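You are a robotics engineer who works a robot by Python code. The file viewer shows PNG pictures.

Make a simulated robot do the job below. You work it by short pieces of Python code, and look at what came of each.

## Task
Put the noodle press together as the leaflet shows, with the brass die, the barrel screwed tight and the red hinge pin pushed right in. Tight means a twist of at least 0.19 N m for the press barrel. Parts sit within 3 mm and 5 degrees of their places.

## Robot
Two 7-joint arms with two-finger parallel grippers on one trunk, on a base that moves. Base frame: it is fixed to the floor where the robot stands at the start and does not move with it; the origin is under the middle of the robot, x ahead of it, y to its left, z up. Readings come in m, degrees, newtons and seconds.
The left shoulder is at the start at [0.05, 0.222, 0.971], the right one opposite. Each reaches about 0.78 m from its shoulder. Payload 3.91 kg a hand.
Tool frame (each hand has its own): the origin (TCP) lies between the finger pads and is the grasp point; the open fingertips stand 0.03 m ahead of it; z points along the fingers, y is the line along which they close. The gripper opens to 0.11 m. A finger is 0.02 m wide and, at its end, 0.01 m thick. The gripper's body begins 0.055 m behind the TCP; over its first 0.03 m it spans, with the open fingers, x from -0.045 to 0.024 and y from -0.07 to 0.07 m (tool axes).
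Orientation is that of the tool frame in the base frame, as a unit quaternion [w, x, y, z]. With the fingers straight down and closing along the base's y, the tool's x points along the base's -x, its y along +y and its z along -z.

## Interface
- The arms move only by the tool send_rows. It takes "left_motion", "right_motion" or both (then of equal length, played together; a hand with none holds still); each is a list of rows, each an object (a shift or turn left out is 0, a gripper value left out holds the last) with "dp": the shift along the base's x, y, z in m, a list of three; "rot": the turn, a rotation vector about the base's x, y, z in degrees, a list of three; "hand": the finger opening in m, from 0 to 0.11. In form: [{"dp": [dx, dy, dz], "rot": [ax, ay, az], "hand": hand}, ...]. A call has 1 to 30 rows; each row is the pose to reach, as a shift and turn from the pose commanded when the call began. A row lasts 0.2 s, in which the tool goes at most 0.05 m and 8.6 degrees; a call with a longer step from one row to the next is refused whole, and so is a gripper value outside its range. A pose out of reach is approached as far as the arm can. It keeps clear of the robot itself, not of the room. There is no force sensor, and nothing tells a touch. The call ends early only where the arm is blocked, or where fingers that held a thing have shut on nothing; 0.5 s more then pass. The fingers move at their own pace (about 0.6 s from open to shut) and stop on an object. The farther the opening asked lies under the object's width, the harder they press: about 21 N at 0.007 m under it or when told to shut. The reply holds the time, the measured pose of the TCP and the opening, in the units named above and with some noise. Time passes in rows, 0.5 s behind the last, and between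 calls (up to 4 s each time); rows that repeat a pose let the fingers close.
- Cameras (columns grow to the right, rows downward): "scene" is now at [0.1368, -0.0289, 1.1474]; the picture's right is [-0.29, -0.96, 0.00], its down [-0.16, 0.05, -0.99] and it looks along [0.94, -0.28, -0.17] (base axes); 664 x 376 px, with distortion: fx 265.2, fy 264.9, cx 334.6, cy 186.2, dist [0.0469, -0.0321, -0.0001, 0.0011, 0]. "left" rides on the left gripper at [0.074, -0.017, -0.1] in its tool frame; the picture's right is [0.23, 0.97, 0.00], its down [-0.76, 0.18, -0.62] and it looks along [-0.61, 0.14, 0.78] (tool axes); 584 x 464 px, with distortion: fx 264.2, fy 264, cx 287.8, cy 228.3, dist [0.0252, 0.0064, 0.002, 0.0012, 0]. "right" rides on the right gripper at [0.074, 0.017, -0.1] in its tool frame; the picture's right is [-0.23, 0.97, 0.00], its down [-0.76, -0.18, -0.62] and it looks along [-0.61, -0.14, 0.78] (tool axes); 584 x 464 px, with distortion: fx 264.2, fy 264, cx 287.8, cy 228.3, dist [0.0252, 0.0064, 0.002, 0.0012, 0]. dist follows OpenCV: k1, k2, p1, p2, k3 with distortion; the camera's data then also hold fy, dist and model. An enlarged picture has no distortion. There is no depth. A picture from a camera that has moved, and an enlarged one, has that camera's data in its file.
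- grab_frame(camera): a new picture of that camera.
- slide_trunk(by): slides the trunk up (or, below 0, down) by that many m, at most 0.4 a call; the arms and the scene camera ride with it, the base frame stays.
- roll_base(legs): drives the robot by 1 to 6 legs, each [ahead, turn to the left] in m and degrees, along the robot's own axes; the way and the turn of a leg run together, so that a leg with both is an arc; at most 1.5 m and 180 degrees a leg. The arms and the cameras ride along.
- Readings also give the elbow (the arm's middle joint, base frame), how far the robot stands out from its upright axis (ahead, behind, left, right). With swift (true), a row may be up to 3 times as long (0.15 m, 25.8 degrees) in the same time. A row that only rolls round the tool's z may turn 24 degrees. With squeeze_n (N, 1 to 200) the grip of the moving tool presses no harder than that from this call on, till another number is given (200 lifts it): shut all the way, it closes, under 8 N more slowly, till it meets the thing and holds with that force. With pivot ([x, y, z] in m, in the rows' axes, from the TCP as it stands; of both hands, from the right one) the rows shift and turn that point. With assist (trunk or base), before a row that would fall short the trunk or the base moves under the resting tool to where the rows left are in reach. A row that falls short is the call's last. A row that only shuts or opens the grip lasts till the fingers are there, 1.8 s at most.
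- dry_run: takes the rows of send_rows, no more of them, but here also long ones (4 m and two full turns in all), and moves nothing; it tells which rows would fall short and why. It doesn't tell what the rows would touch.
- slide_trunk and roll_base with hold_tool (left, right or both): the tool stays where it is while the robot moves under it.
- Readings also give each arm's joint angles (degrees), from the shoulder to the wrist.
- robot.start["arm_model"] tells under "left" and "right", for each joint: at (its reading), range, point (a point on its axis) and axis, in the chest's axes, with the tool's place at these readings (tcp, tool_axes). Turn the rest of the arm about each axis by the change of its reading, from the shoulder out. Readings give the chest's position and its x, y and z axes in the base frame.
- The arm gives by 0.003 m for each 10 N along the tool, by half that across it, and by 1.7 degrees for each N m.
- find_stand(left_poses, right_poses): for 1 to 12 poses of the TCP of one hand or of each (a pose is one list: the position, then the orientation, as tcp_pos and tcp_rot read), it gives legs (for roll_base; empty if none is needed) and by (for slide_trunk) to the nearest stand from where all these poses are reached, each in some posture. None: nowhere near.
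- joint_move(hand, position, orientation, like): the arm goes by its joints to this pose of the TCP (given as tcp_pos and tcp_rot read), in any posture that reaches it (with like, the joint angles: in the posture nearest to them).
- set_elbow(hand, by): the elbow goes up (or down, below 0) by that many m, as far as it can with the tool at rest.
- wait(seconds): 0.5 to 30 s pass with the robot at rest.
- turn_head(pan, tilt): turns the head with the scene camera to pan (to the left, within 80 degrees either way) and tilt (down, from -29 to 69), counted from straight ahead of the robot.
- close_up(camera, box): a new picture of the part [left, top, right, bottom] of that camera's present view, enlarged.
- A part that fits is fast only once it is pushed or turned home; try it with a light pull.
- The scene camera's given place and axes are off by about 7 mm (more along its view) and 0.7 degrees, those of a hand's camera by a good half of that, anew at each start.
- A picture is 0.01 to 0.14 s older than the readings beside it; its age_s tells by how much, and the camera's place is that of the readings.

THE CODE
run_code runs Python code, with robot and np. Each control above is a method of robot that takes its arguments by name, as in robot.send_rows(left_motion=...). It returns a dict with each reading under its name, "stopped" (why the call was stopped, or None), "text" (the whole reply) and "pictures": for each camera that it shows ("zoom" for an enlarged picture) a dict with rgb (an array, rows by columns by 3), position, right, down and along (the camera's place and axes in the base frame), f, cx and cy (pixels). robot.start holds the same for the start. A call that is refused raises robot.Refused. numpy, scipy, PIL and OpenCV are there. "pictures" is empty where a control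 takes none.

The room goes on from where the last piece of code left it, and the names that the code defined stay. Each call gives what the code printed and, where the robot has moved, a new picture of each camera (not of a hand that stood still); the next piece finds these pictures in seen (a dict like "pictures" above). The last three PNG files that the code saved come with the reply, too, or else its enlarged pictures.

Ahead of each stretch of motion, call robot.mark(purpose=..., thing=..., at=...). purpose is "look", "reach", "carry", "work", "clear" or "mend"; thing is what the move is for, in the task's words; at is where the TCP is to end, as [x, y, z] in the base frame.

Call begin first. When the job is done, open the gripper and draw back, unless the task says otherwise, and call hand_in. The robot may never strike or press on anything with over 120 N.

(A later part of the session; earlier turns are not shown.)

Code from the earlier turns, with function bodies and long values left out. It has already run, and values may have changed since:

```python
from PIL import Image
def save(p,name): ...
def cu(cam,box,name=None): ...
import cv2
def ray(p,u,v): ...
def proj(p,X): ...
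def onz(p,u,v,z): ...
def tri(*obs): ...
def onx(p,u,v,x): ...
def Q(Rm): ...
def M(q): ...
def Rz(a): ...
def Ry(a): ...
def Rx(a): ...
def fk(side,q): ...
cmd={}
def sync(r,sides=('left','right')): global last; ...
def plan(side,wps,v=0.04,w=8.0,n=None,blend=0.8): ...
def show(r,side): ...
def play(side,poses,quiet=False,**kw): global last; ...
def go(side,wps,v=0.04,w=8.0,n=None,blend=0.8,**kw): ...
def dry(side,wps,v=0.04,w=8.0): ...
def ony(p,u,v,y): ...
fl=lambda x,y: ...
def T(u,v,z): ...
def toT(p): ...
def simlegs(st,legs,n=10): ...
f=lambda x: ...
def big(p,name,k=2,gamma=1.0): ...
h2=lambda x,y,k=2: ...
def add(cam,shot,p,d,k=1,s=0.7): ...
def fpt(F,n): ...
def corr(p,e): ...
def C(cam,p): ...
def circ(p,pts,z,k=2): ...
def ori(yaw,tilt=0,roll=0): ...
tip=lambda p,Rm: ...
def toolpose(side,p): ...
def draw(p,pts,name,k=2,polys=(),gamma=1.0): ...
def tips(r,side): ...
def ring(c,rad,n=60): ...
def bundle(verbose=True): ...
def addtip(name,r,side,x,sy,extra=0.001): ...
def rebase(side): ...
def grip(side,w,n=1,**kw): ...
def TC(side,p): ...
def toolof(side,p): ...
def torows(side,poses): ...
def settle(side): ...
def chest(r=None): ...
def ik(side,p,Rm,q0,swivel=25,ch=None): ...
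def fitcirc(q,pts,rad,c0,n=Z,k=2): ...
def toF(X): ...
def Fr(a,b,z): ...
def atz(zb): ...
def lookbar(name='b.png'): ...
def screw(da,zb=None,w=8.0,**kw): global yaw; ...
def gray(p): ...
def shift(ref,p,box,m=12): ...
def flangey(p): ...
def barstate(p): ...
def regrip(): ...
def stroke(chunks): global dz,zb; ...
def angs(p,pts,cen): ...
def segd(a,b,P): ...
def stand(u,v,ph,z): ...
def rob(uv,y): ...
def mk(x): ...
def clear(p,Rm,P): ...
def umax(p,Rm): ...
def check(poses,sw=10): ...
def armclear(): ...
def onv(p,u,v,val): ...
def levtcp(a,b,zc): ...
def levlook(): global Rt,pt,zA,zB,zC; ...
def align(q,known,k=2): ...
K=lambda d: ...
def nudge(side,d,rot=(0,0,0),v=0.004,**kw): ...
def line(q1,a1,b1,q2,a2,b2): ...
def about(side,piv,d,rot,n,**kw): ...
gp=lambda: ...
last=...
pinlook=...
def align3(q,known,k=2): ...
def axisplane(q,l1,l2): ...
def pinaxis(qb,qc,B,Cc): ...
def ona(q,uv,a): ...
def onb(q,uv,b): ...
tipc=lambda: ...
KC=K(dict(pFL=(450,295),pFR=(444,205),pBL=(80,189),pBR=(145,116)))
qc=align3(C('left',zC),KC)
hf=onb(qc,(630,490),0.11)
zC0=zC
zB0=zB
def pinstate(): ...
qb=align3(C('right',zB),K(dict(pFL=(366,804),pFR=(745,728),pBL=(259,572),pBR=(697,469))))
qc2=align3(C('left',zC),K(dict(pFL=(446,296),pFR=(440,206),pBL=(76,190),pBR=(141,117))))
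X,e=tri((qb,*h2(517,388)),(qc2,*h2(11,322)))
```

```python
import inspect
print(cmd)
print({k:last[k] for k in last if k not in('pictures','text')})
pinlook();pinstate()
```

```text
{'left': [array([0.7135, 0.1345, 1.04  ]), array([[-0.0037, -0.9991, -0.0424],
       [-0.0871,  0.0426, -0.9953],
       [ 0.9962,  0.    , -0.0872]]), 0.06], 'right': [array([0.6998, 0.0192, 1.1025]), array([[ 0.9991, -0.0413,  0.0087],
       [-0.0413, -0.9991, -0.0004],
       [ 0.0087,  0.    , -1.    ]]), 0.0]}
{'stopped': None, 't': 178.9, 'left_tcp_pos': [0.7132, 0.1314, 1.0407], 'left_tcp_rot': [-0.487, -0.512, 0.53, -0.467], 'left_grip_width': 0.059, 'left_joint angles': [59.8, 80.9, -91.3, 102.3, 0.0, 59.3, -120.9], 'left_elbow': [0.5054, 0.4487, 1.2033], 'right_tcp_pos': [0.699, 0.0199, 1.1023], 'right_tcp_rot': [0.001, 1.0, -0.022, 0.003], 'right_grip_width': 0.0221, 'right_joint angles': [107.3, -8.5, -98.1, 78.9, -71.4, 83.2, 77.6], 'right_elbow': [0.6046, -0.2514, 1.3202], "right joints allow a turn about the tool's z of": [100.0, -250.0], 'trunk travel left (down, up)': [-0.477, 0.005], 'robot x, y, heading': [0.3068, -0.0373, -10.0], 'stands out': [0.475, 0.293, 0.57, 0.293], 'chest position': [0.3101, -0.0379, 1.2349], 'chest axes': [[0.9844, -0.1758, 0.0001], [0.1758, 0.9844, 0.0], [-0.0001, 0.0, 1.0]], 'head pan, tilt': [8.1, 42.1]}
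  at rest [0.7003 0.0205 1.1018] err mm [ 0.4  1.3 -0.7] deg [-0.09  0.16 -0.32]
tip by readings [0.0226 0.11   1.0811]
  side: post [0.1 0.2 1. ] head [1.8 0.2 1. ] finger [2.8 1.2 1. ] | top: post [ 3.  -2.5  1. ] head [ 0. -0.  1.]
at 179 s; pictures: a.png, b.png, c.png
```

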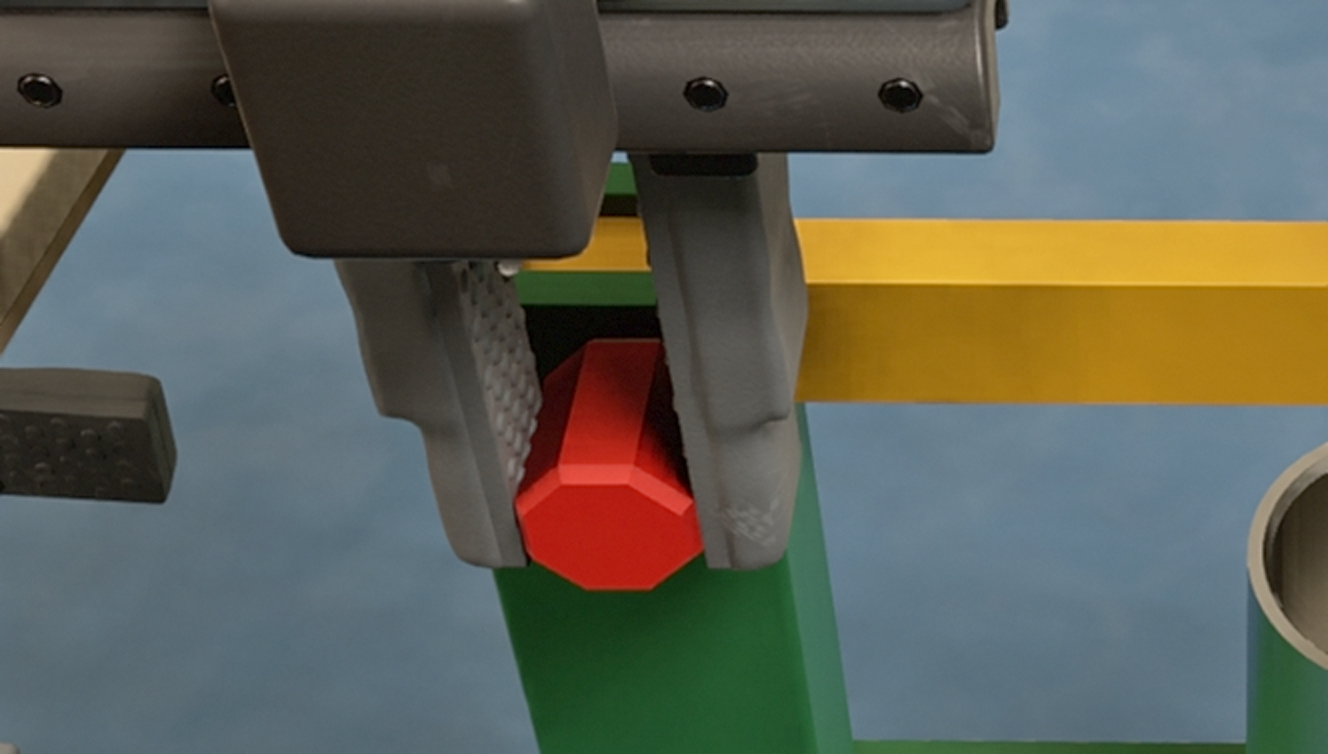

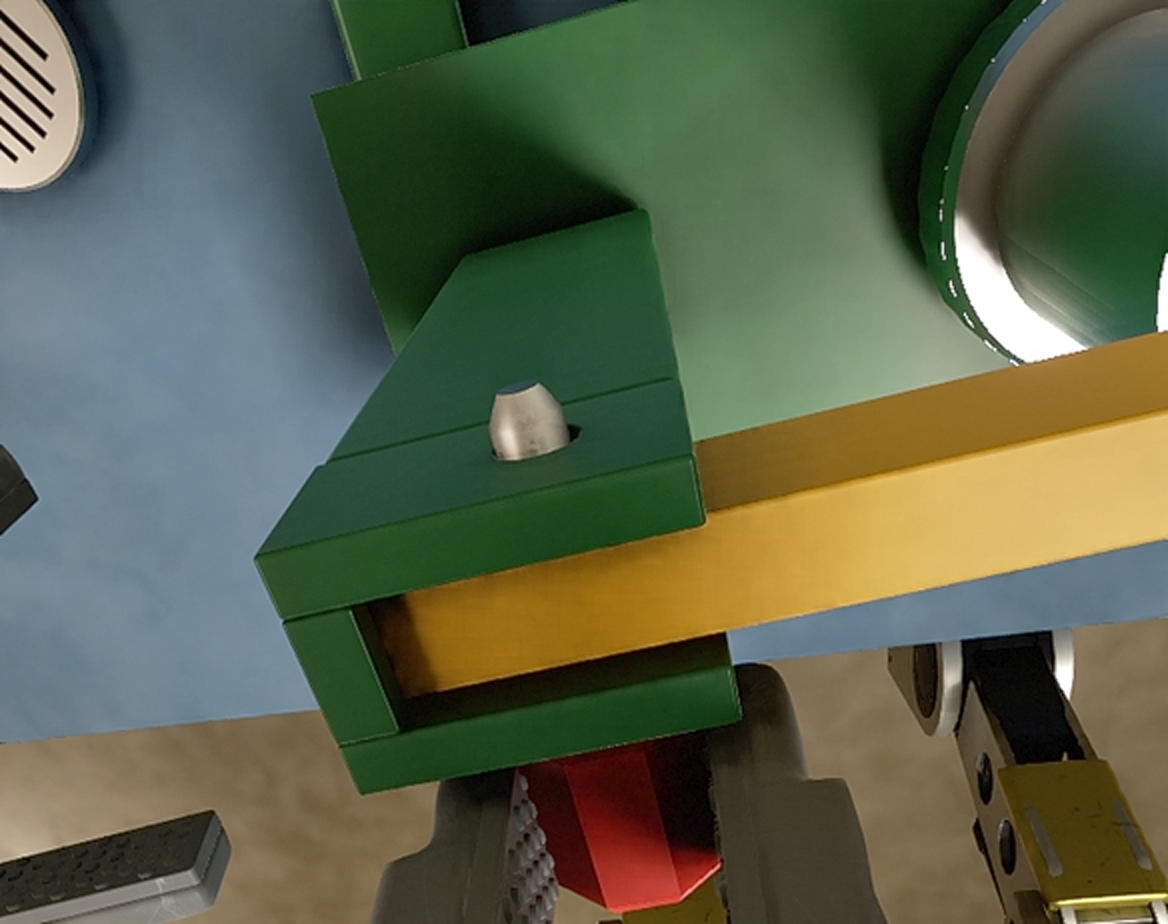

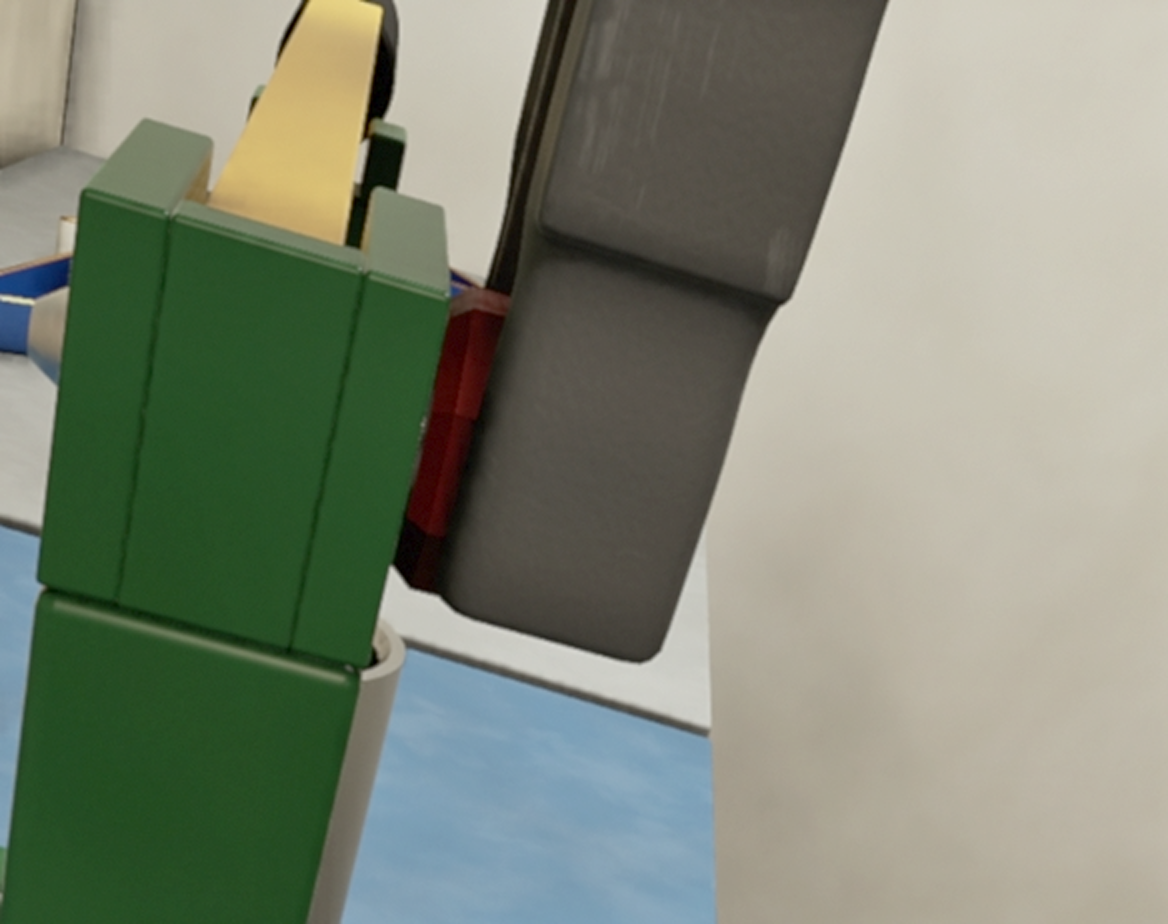

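```python
import os,glob
print(os.getcwd(),sorted(glob.glob('*.png')))
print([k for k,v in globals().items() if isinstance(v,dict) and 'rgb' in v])
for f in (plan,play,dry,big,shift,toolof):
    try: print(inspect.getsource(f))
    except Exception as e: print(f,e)
s=robot.grab_frame(camera='scene')['pictures']['scene'];big(s,'a.png')
l=robot.grab_frame(camera='left')['pictures']['left'];big(l,'b.png')
r=robot.grab_frame(camera='right')['pictures']['right'];big(r,'c.png')
print(toF(np.array(l['position'])),toF(cmd['left'][0]),toF(cmd['right'][0]))
```

```text
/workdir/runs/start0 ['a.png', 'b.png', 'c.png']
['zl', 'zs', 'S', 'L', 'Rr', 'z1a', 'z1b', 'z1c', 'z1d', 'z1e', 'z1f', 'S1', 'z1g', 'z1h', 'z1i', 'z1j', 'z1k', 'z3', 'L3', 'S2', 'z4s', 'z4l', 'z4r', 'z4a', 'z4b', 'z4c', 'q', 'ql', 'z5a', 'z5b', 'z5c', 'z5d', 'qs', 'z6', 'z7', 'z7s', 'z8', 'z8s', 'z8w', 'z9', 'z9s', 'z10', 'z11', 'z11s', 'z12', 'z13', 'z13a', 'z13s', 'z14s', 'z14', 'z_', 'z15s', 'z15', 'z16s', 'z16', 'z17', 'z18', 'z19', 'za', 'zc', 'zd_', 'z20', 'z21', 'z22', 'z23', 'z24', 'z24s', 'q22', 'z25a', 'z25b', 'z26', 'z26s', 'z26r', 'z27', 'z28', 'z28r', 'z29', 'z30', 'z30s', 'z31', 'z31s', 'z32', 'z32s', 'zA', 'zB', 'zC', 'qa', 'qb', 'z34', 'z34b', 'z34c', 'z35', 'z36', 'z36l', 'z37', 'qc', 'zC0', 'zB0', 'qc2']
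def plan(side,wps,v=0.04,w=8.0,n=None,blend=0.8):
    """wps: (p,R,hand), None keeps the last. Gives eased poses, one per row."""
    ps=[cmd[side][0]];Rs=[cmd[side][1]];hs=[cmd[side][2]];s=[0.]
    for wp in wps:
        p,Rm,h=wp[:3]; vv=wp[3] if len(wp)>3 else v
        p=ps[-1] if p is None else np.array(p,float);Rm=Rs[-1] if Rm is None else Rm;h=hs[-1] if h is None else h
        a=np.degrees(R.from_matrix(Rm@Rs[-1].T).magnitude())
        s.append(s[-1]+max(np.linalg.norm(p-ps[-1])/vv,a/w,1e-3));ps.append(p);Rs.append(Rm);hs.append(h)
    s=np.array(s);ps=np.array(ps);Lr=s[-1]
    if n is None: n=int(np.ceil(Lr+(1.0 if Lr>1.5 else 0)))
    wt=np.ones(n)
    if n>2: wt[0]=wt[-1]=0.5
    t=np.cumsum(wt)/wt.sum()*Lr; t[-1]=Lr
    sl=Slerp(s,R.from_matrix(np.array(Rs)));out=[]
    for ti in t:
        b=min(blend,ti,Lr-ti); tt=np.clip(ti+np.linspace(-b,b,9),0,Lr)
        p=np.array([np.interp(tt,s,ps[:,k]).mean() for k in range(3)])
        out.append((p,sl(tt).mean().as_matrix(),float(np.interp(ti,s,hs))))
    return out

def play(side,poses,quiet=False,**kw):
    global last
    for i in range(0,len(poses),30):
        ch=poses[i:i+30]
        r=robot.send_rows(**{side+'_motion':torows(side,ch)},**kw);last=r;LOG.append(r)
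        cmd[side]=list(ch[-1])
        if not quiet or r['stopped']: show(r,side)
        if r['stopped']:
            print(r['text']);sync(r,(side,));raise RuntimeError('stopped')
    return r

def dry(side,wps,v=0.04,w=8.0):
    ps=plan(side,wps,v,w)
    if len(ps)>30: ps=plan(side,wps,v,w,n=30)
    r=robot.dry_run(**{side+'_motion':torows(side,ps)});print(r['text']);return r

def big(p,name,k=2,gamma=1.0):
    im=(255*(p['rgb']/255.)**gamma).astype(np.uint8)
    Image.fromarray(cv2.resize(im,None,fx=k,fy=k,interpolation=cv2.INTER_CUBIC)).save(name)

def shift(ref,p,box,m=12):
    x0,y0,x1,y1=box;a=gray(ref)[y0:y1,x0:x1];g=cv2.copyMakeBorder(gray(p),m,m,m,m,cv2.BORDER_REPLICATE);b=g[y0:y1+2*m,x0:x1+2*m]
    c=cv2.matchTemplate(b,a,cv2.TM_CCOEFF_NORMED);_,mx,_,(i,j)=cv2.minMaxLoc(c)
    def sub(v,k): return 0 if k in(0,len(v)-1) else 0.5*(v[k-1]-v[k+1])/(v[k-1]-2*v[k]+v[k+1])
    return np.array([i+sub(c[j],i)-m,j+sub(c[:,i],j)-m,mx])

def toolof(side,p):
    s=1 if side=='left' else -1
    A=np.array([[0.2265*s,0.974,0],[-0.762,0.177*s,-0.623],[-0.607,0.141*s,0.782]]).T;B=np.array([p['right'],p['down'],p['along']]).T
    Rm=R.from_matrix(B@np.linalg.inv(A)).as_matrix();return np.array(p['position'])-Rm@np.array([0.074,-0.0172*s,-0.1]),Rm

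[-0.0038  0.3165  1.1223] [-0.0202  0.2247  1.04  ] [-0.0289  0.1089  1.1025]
at 179 s; pictures: a.png, b.png, c.png
```

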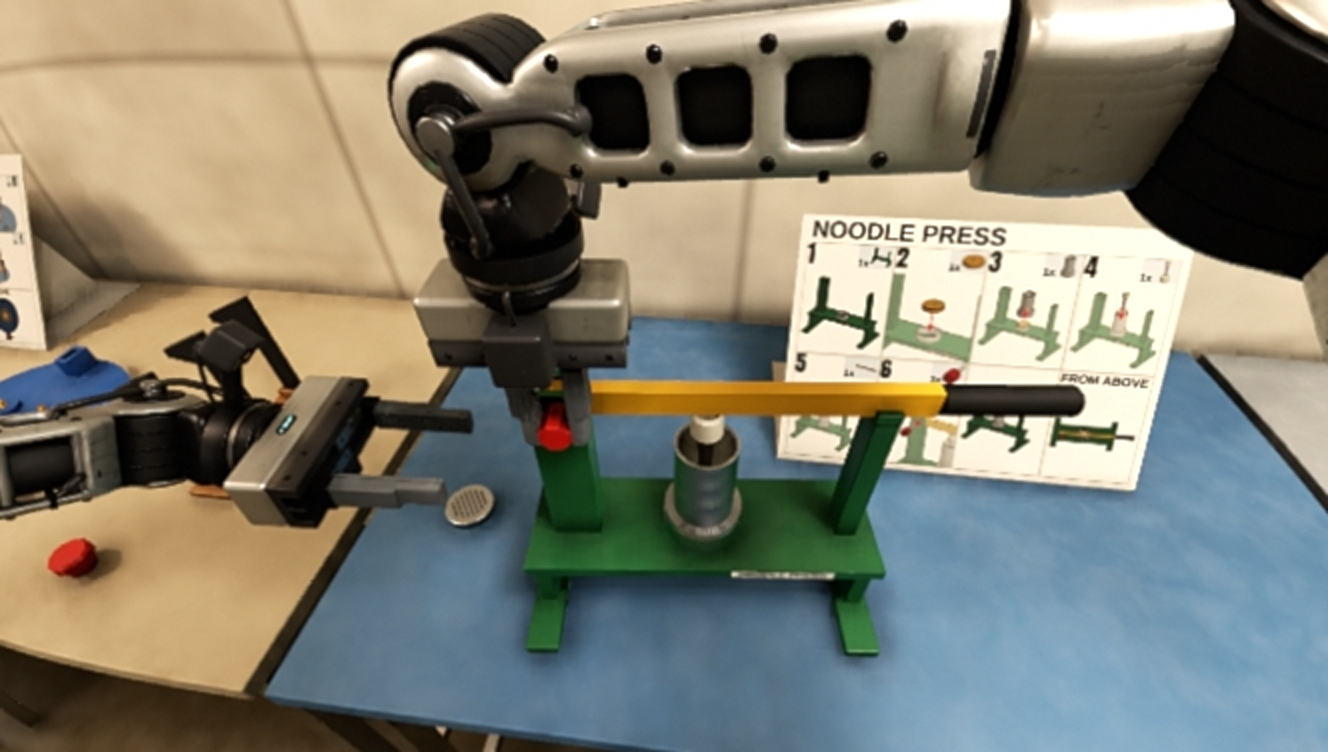

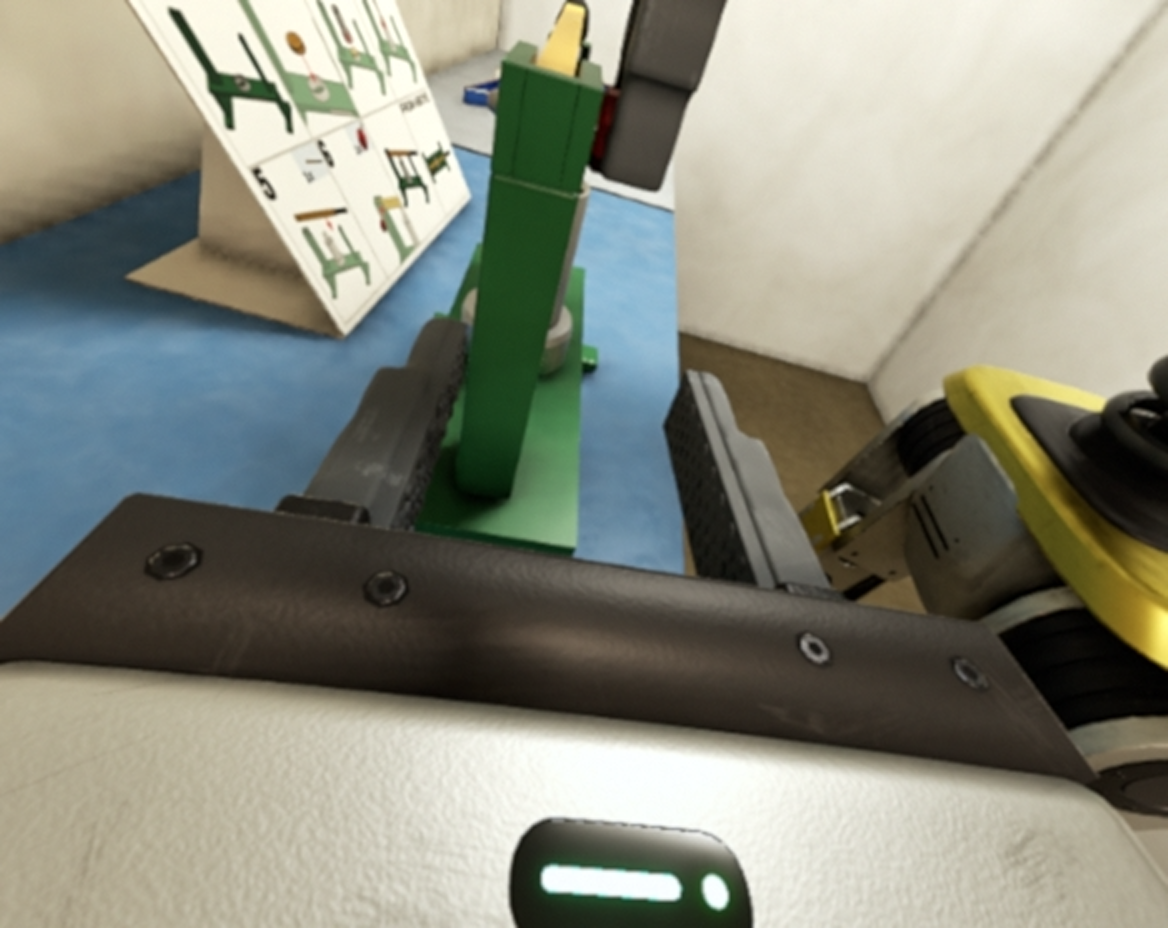

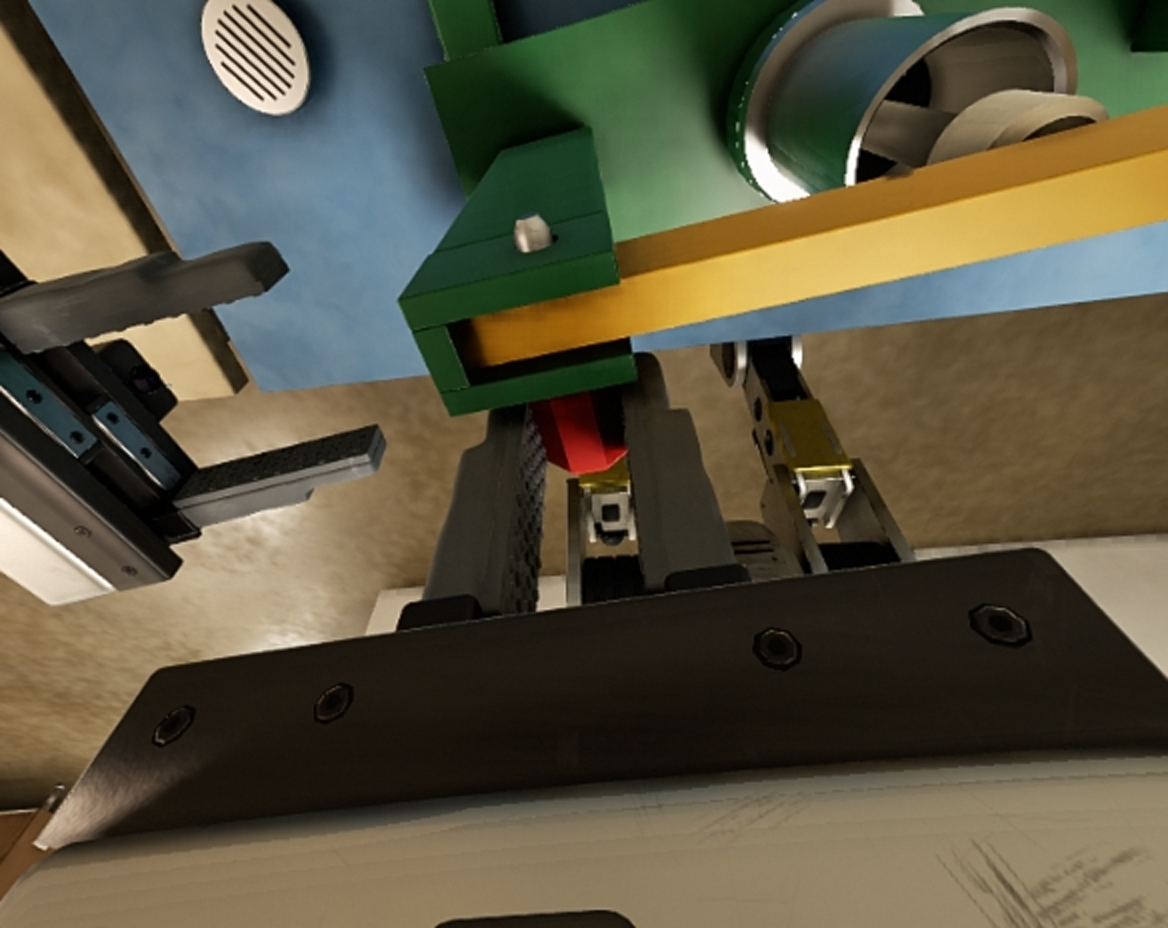

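```python
names=['zl','zs','z1a','z1b','z1c','z1d','z1e','z1f','z1g','z1h','z1i','z1j','z1k','z4a','z4b','z4c']
tiles=[]
for n_ in names:
    im=cv2.resize(globals()[n_]['rgb'],(400,260));im=im.copy();cv2.putText(im,n_,(5,25),0,0.8,(255,0,255),2);tiles.append(im)
Image.fromarray(np.vstack([np.hstack(tiles[i:i+4]) for i in range(0,16,4)])).save('a.png')
big(cu('left',[150,40,240,140]),'b.png')
```

```text
at 179 s; pictures: a.png, b.png
```

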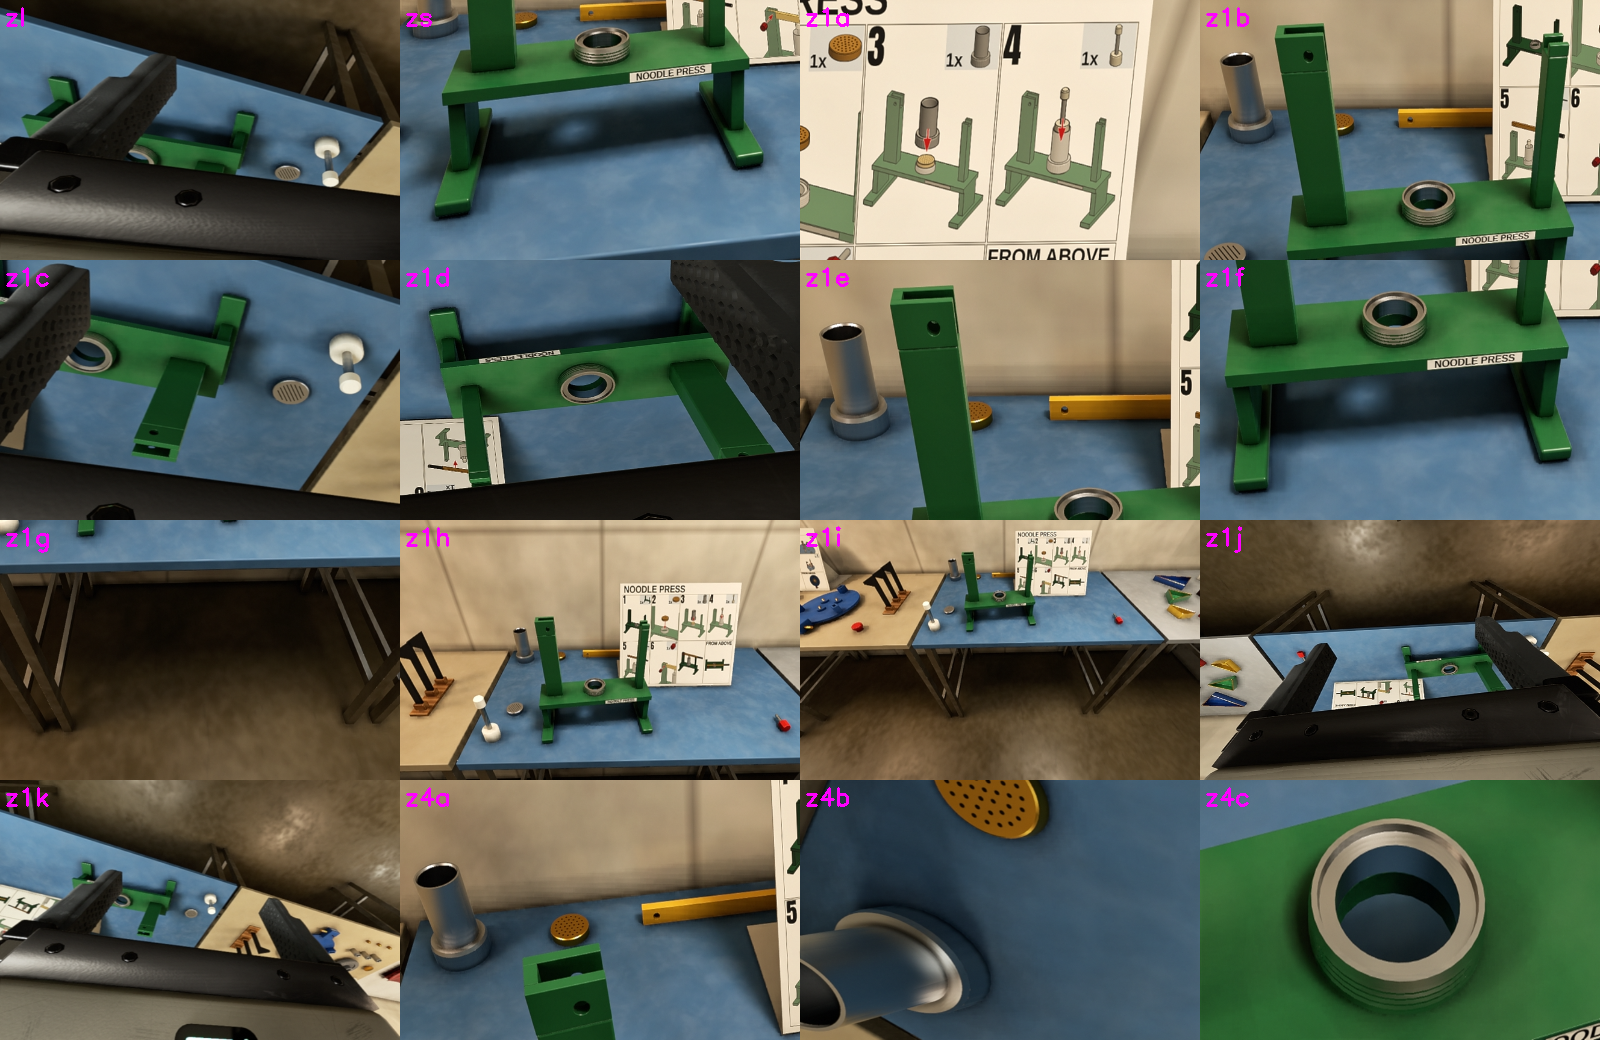

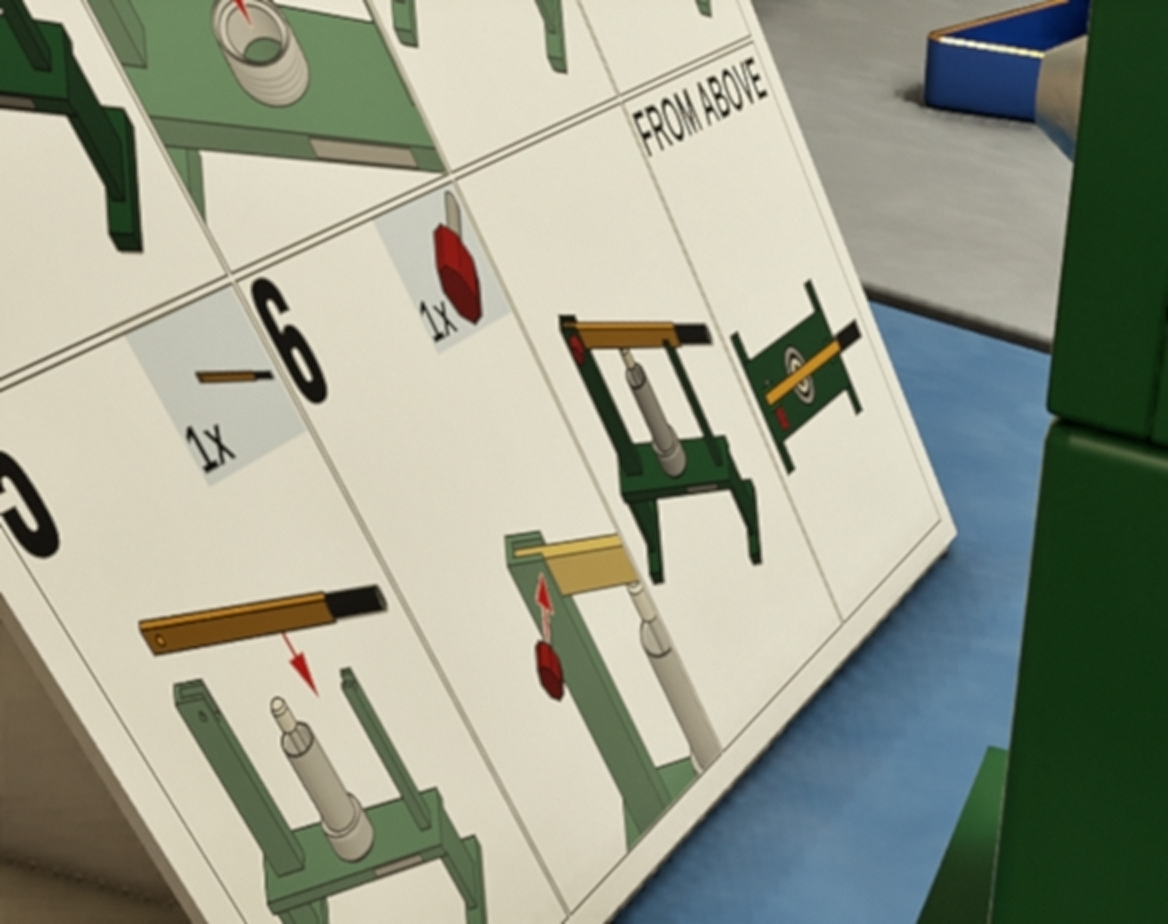

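```python
zg=cu('left',[270,30,330,95]);big(zg,'a.png',gamma=0.5)
zh=cu('scene',[262,192,300,230]);big(zh,'b.png',gamma=0.45)
print(zg['rgb'].shape,zg['f'],zh['rgb'].shape,zh['f'],toF(np.array(zg['position'])),toF(np.array(zh['position'])))
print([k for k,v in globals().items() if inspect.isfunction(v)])
```

```text
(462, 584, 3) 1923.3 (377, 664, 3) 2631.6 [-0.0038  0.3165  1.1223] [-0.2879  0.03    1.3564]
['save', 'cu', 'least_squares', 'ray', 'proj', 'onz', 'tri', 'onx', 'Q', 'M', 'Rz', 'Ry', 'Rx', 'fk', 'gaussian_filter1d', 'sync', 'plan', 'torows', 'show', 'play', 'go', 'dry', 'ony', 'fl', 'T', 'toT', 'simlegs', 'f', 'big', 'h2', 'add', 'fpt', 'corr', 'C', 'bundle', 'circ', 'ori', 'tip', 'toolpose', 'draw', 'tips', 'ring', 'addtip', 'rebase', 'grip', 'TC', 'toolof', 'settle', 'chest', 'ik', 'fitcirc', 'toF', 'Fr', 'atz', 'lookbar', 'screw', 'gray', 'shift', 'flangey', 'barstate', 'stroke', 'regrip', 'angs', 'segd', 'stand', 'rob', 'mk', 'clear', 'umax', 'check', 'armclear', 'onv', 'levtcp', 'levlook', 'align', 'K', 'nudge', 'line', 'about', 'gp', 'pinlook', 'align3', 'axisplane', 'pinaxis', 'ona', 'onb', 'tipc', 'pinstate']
at 179 s; pictures: a.png, b.png
```

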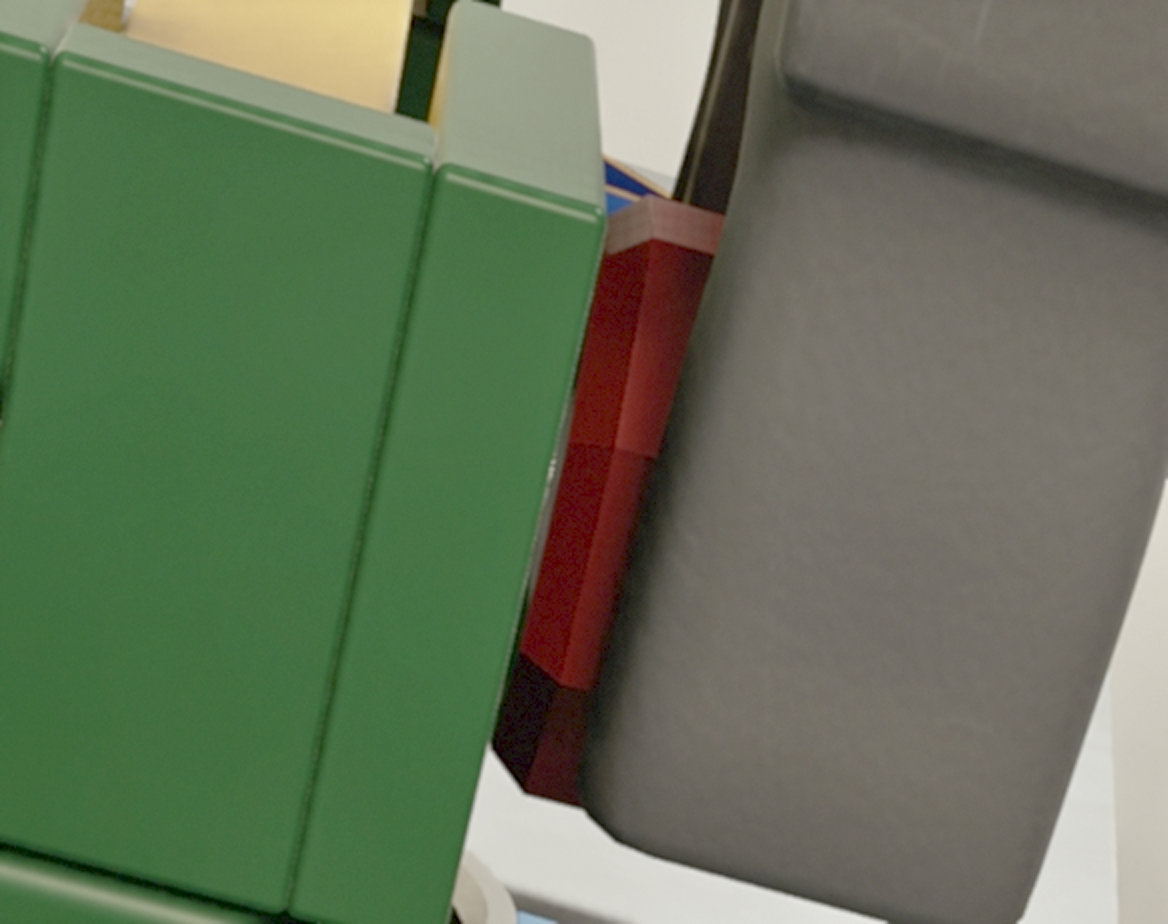

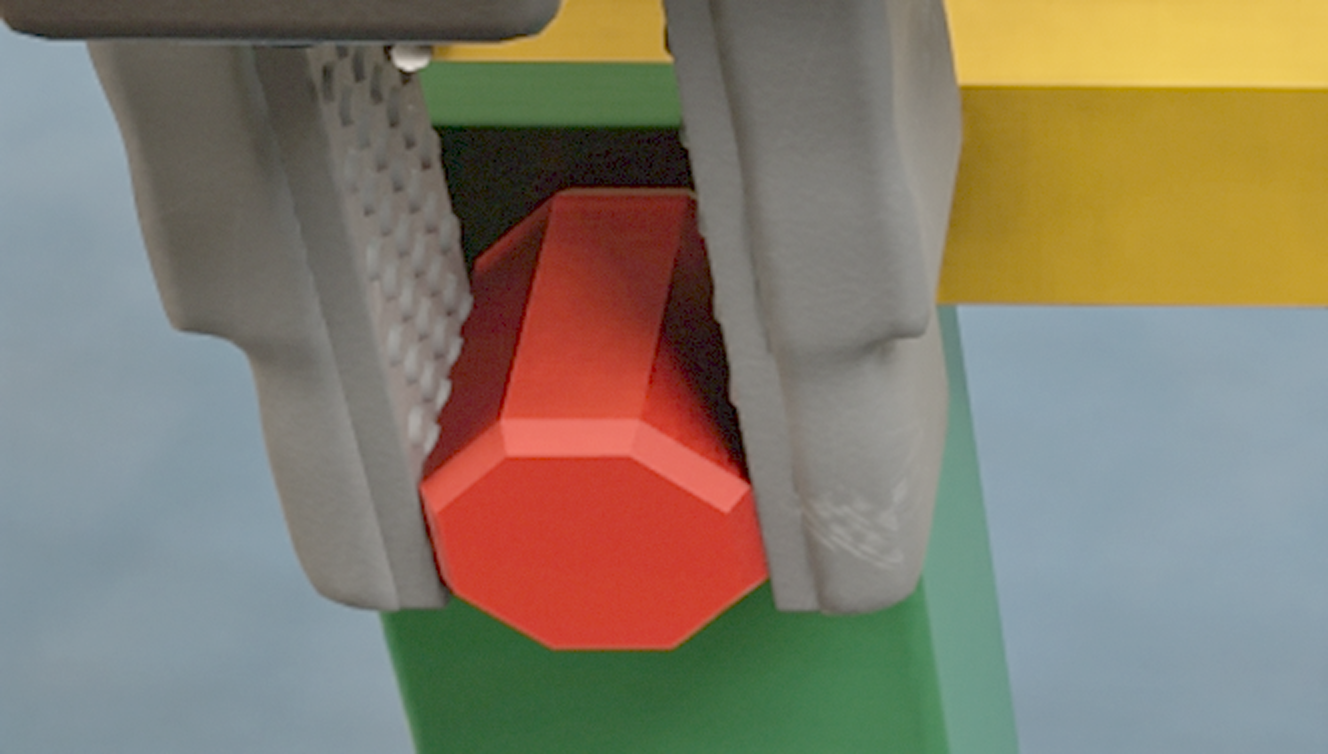

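```python
wps=[(Fr(-0.001,0.19,1.04),None,0.056),(Fr(0.0,0.146,1.04),None,0.046,0.018)]
d=dry('left',wps,v=0.025)
if 'fall short' not in d['text'] or 'No row' in d['text'] or 'no row' in d['text']:
    print('ok')
zq=cu('left',[190,70,390,230]);big(zq,'a.png',gamma=0.7)
```

```text
every row is in reach
ok
at 179 s; pictures: scene, a.png
```

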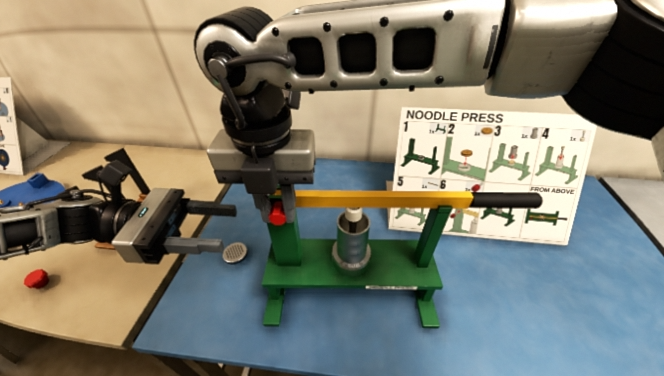

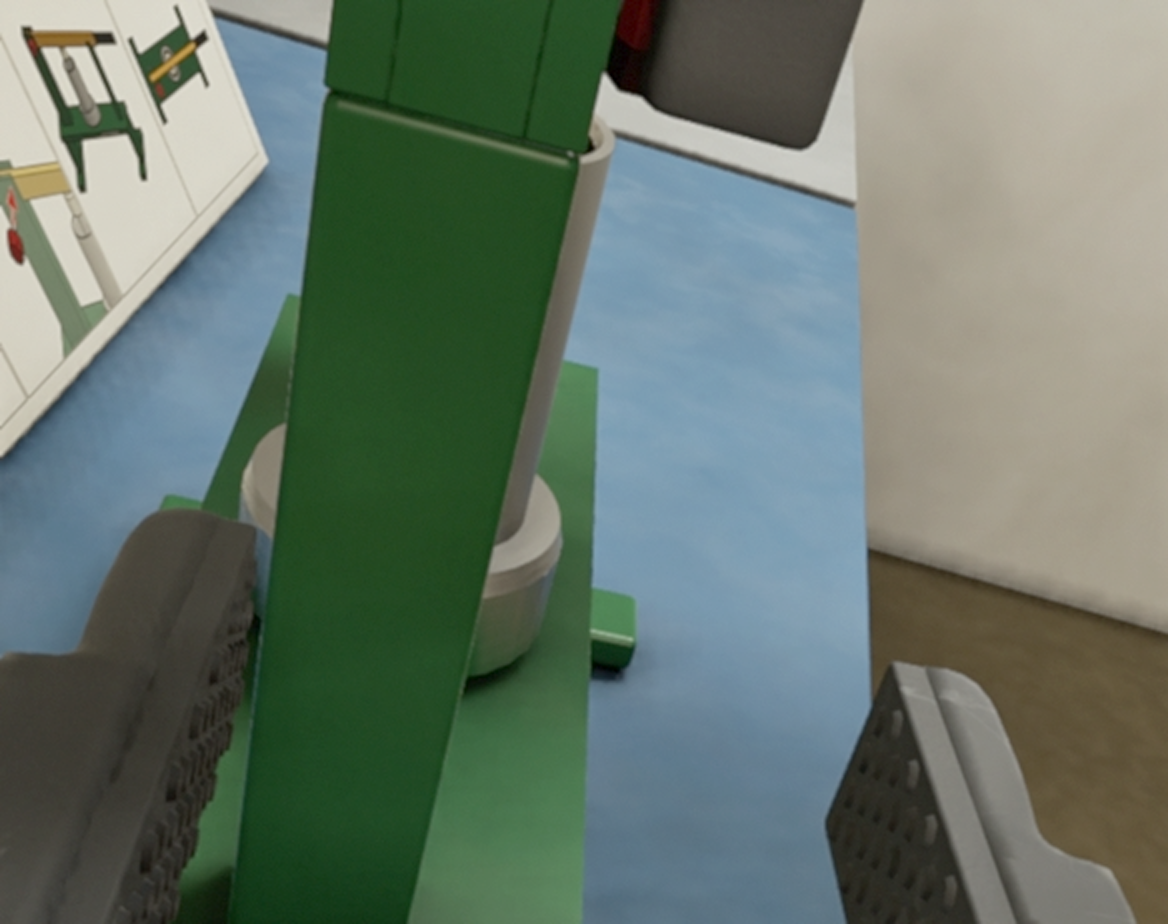

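```python
p1=onb(zq,(301,290),0.138);p2=onb(zq,(533,355),0.138);print(p1,p2,(p1+p2)/2)
p1=onb(zq,(326,85),0.138);p2=onb(zq,(586,150),0.138);print(p1,p2,(p1+p2)/2)
pl,Rl=settle('left');print(toF(pl))
bt=toF(pl)[1]-0.029
f1=onb(zq,(256,527),bt);f2=onb(zq,(893,663),bt);print(f1,f2,(f1+f2)/2)
```

```text
[0.0152 0.138  1.0464] [-0.0126  0.138   1.0453] [0.0013 0.138  1.0458]
[0.015  0.138  1.0687] [-0.0134  0.138   1.069 ] [0.0008 0.138  1.0688]
  at rest [0.7127 0.1331 1.0399] err mm [-0.8 -1.5 -0.1] deg [0.02 0.22 0.26]
[-0.0209  0.2232  1.0399]
[0.0108 0.1942 1.0483] [-0.0492  0.1942  1.0486] [-0.0192  0.1942  1.0485]
at 179 s; pictures: none, as the robot has not moved
```

```python
robot.mark(purpose='reach',thing='tall post of the noodle press',at=[float(x) for x in Fr(0,0.146,1.04)])
go('left',wps,v=0.025)
pl,Rl=settle('left');print(toF(pl))
zq=cu('left',[170,0,440,280]);big(zq,'a.png',gamma=0.7)
zr=cu('right',[60,0,380,260]);big(zr,'b.png',gamma=0.7)
zs_=cu('scene',[200,160,340,270]);big(zs_,'c.png',gamma=0.7)
```

```text
t 180.7 left [0.7291 0.0544 1.0408] err mm [-1.2 -0.6  0.8] deg [-0.07  0.22  0.04] grip 0.045 q [  60.3   70.4  -89.   104.3   -1.3   47.  -117.4] elbow [0.5463 0.423  1.1766] chest z 1.2349 
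  at rest [0.7289 0.0561 1.0387] err mm [-1.4  1.  -1.3] deg [0.12 0.26 0.12]
[-0.0015  0.147   1.0387]
at 181 s; pictures: scene, left, a.png, b.png, c.png
```

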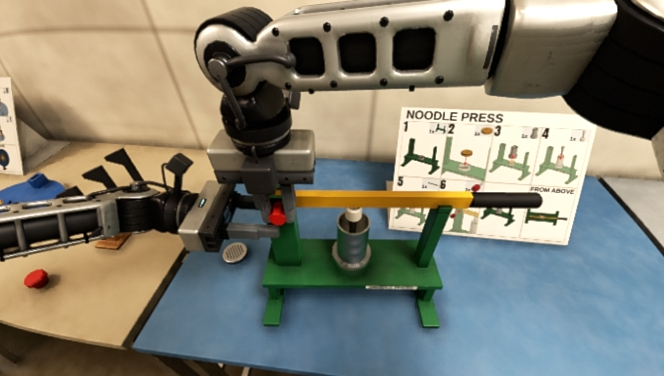

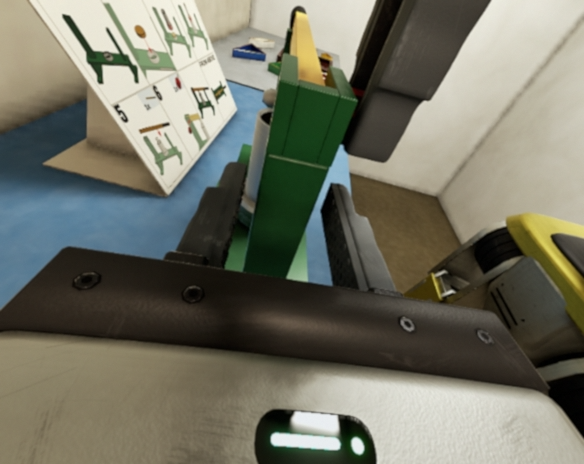

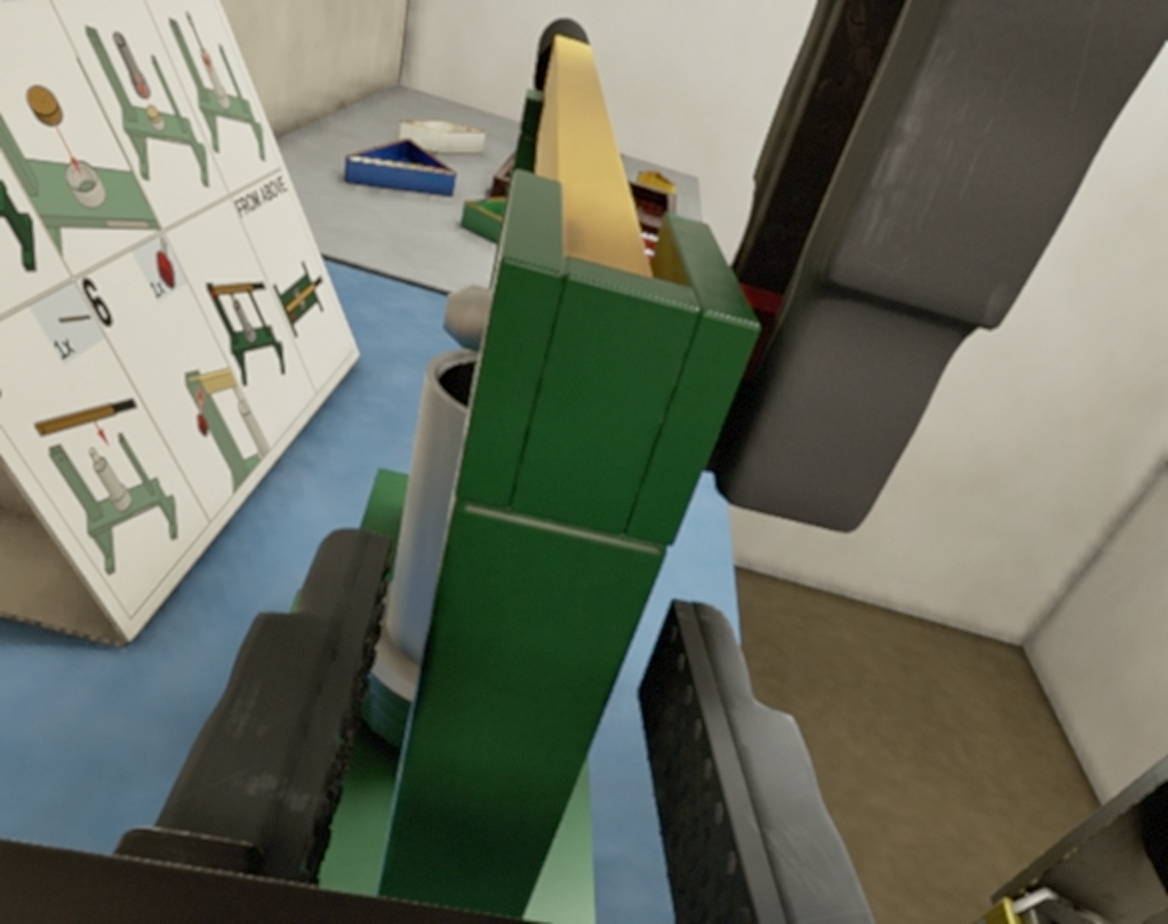

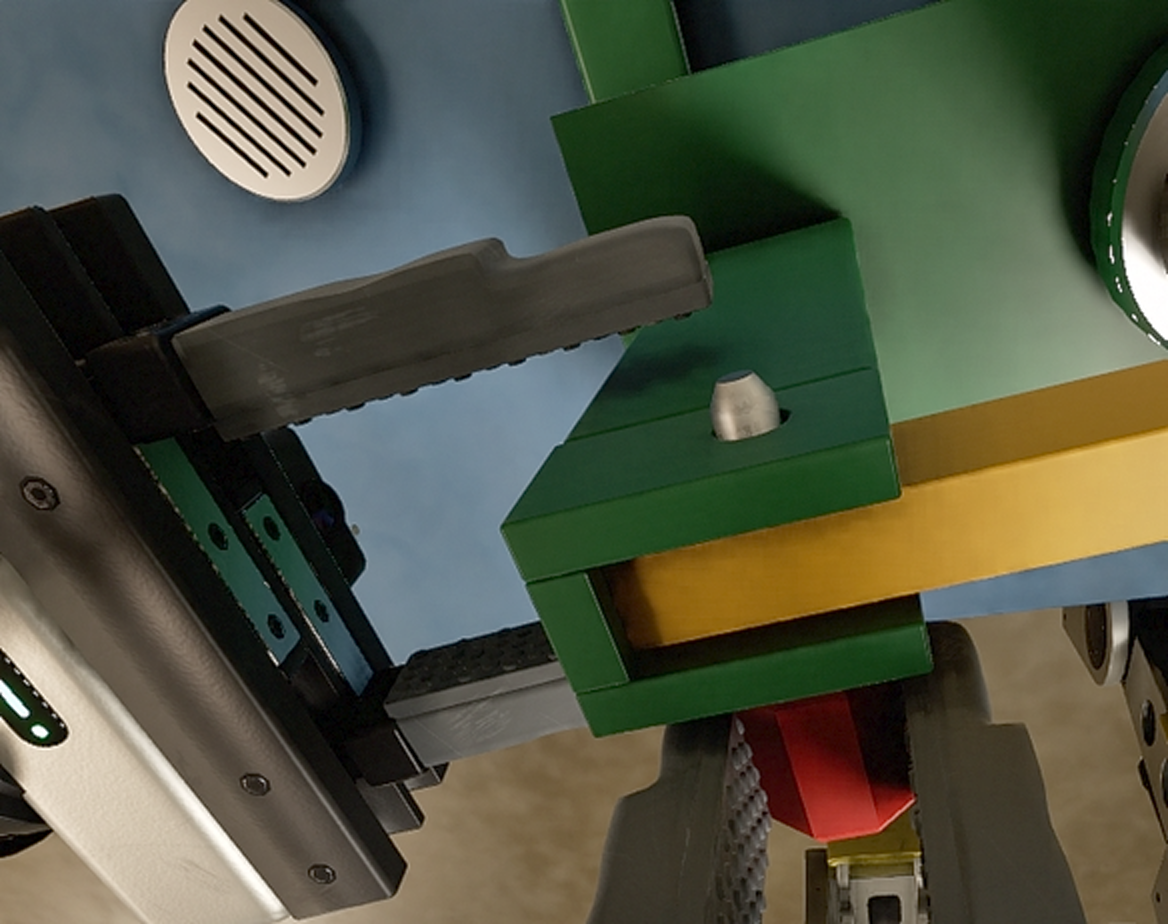

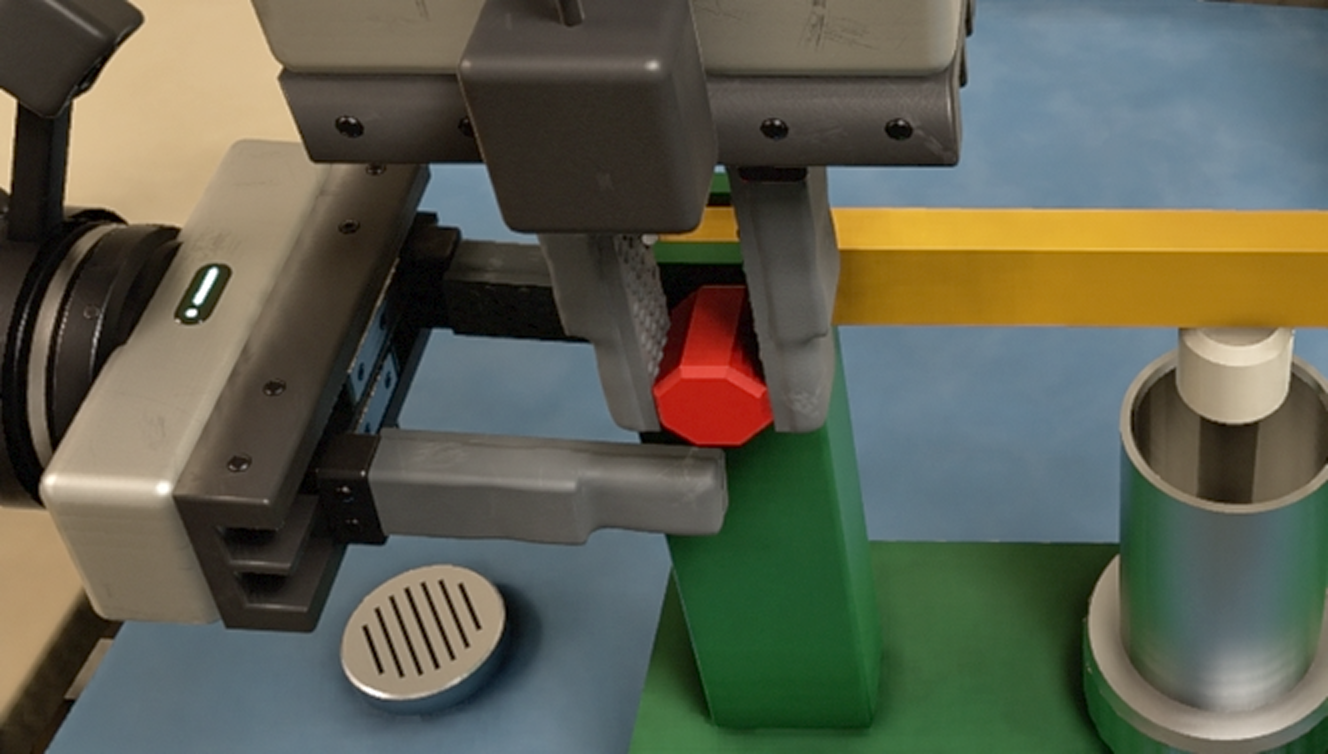

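```python
p1=onb(zq,(424,665),0.138);p2=onb(zq,(603,710),0.138);print(p1,p2,(p1+p2)/2)
pl,Rl=toolof('left',zq);bt=toF(pl)[1]-0.029
f1=onb(zq,(393,538),bt);f2=onb(zq,(673,601),bt);print(f1,f2,(f1+f2)/2)
def plook():
    global yA,yB,yC
    yA=cu('scene',[240,180,325,265]);big(yA,'a.png',gamma=0.7)
    yB=cu('right',[190,80,350,245]);big(yB,'b.png',gamma=0.7)
    yC=cu('left',[240,40,420,200]);big(yC,'c.png',gamma=0.7)
plook();yA0,yB0,yC0=yA,yB,yC
print(yA['f'],yB['f'],yC['f'])
```

```text
[0.0148 0.138  1.0396] [-0.013   0.138   1.0378] [0.0009 0.138  1.0387]
[0.023  0.118  1.0472] [-0.023   0.118   1.0468] [-0.     0.118  1.047]
1178.0 742.6 771.3
at 181 s; pictures: a.png, b.png, c.png
```

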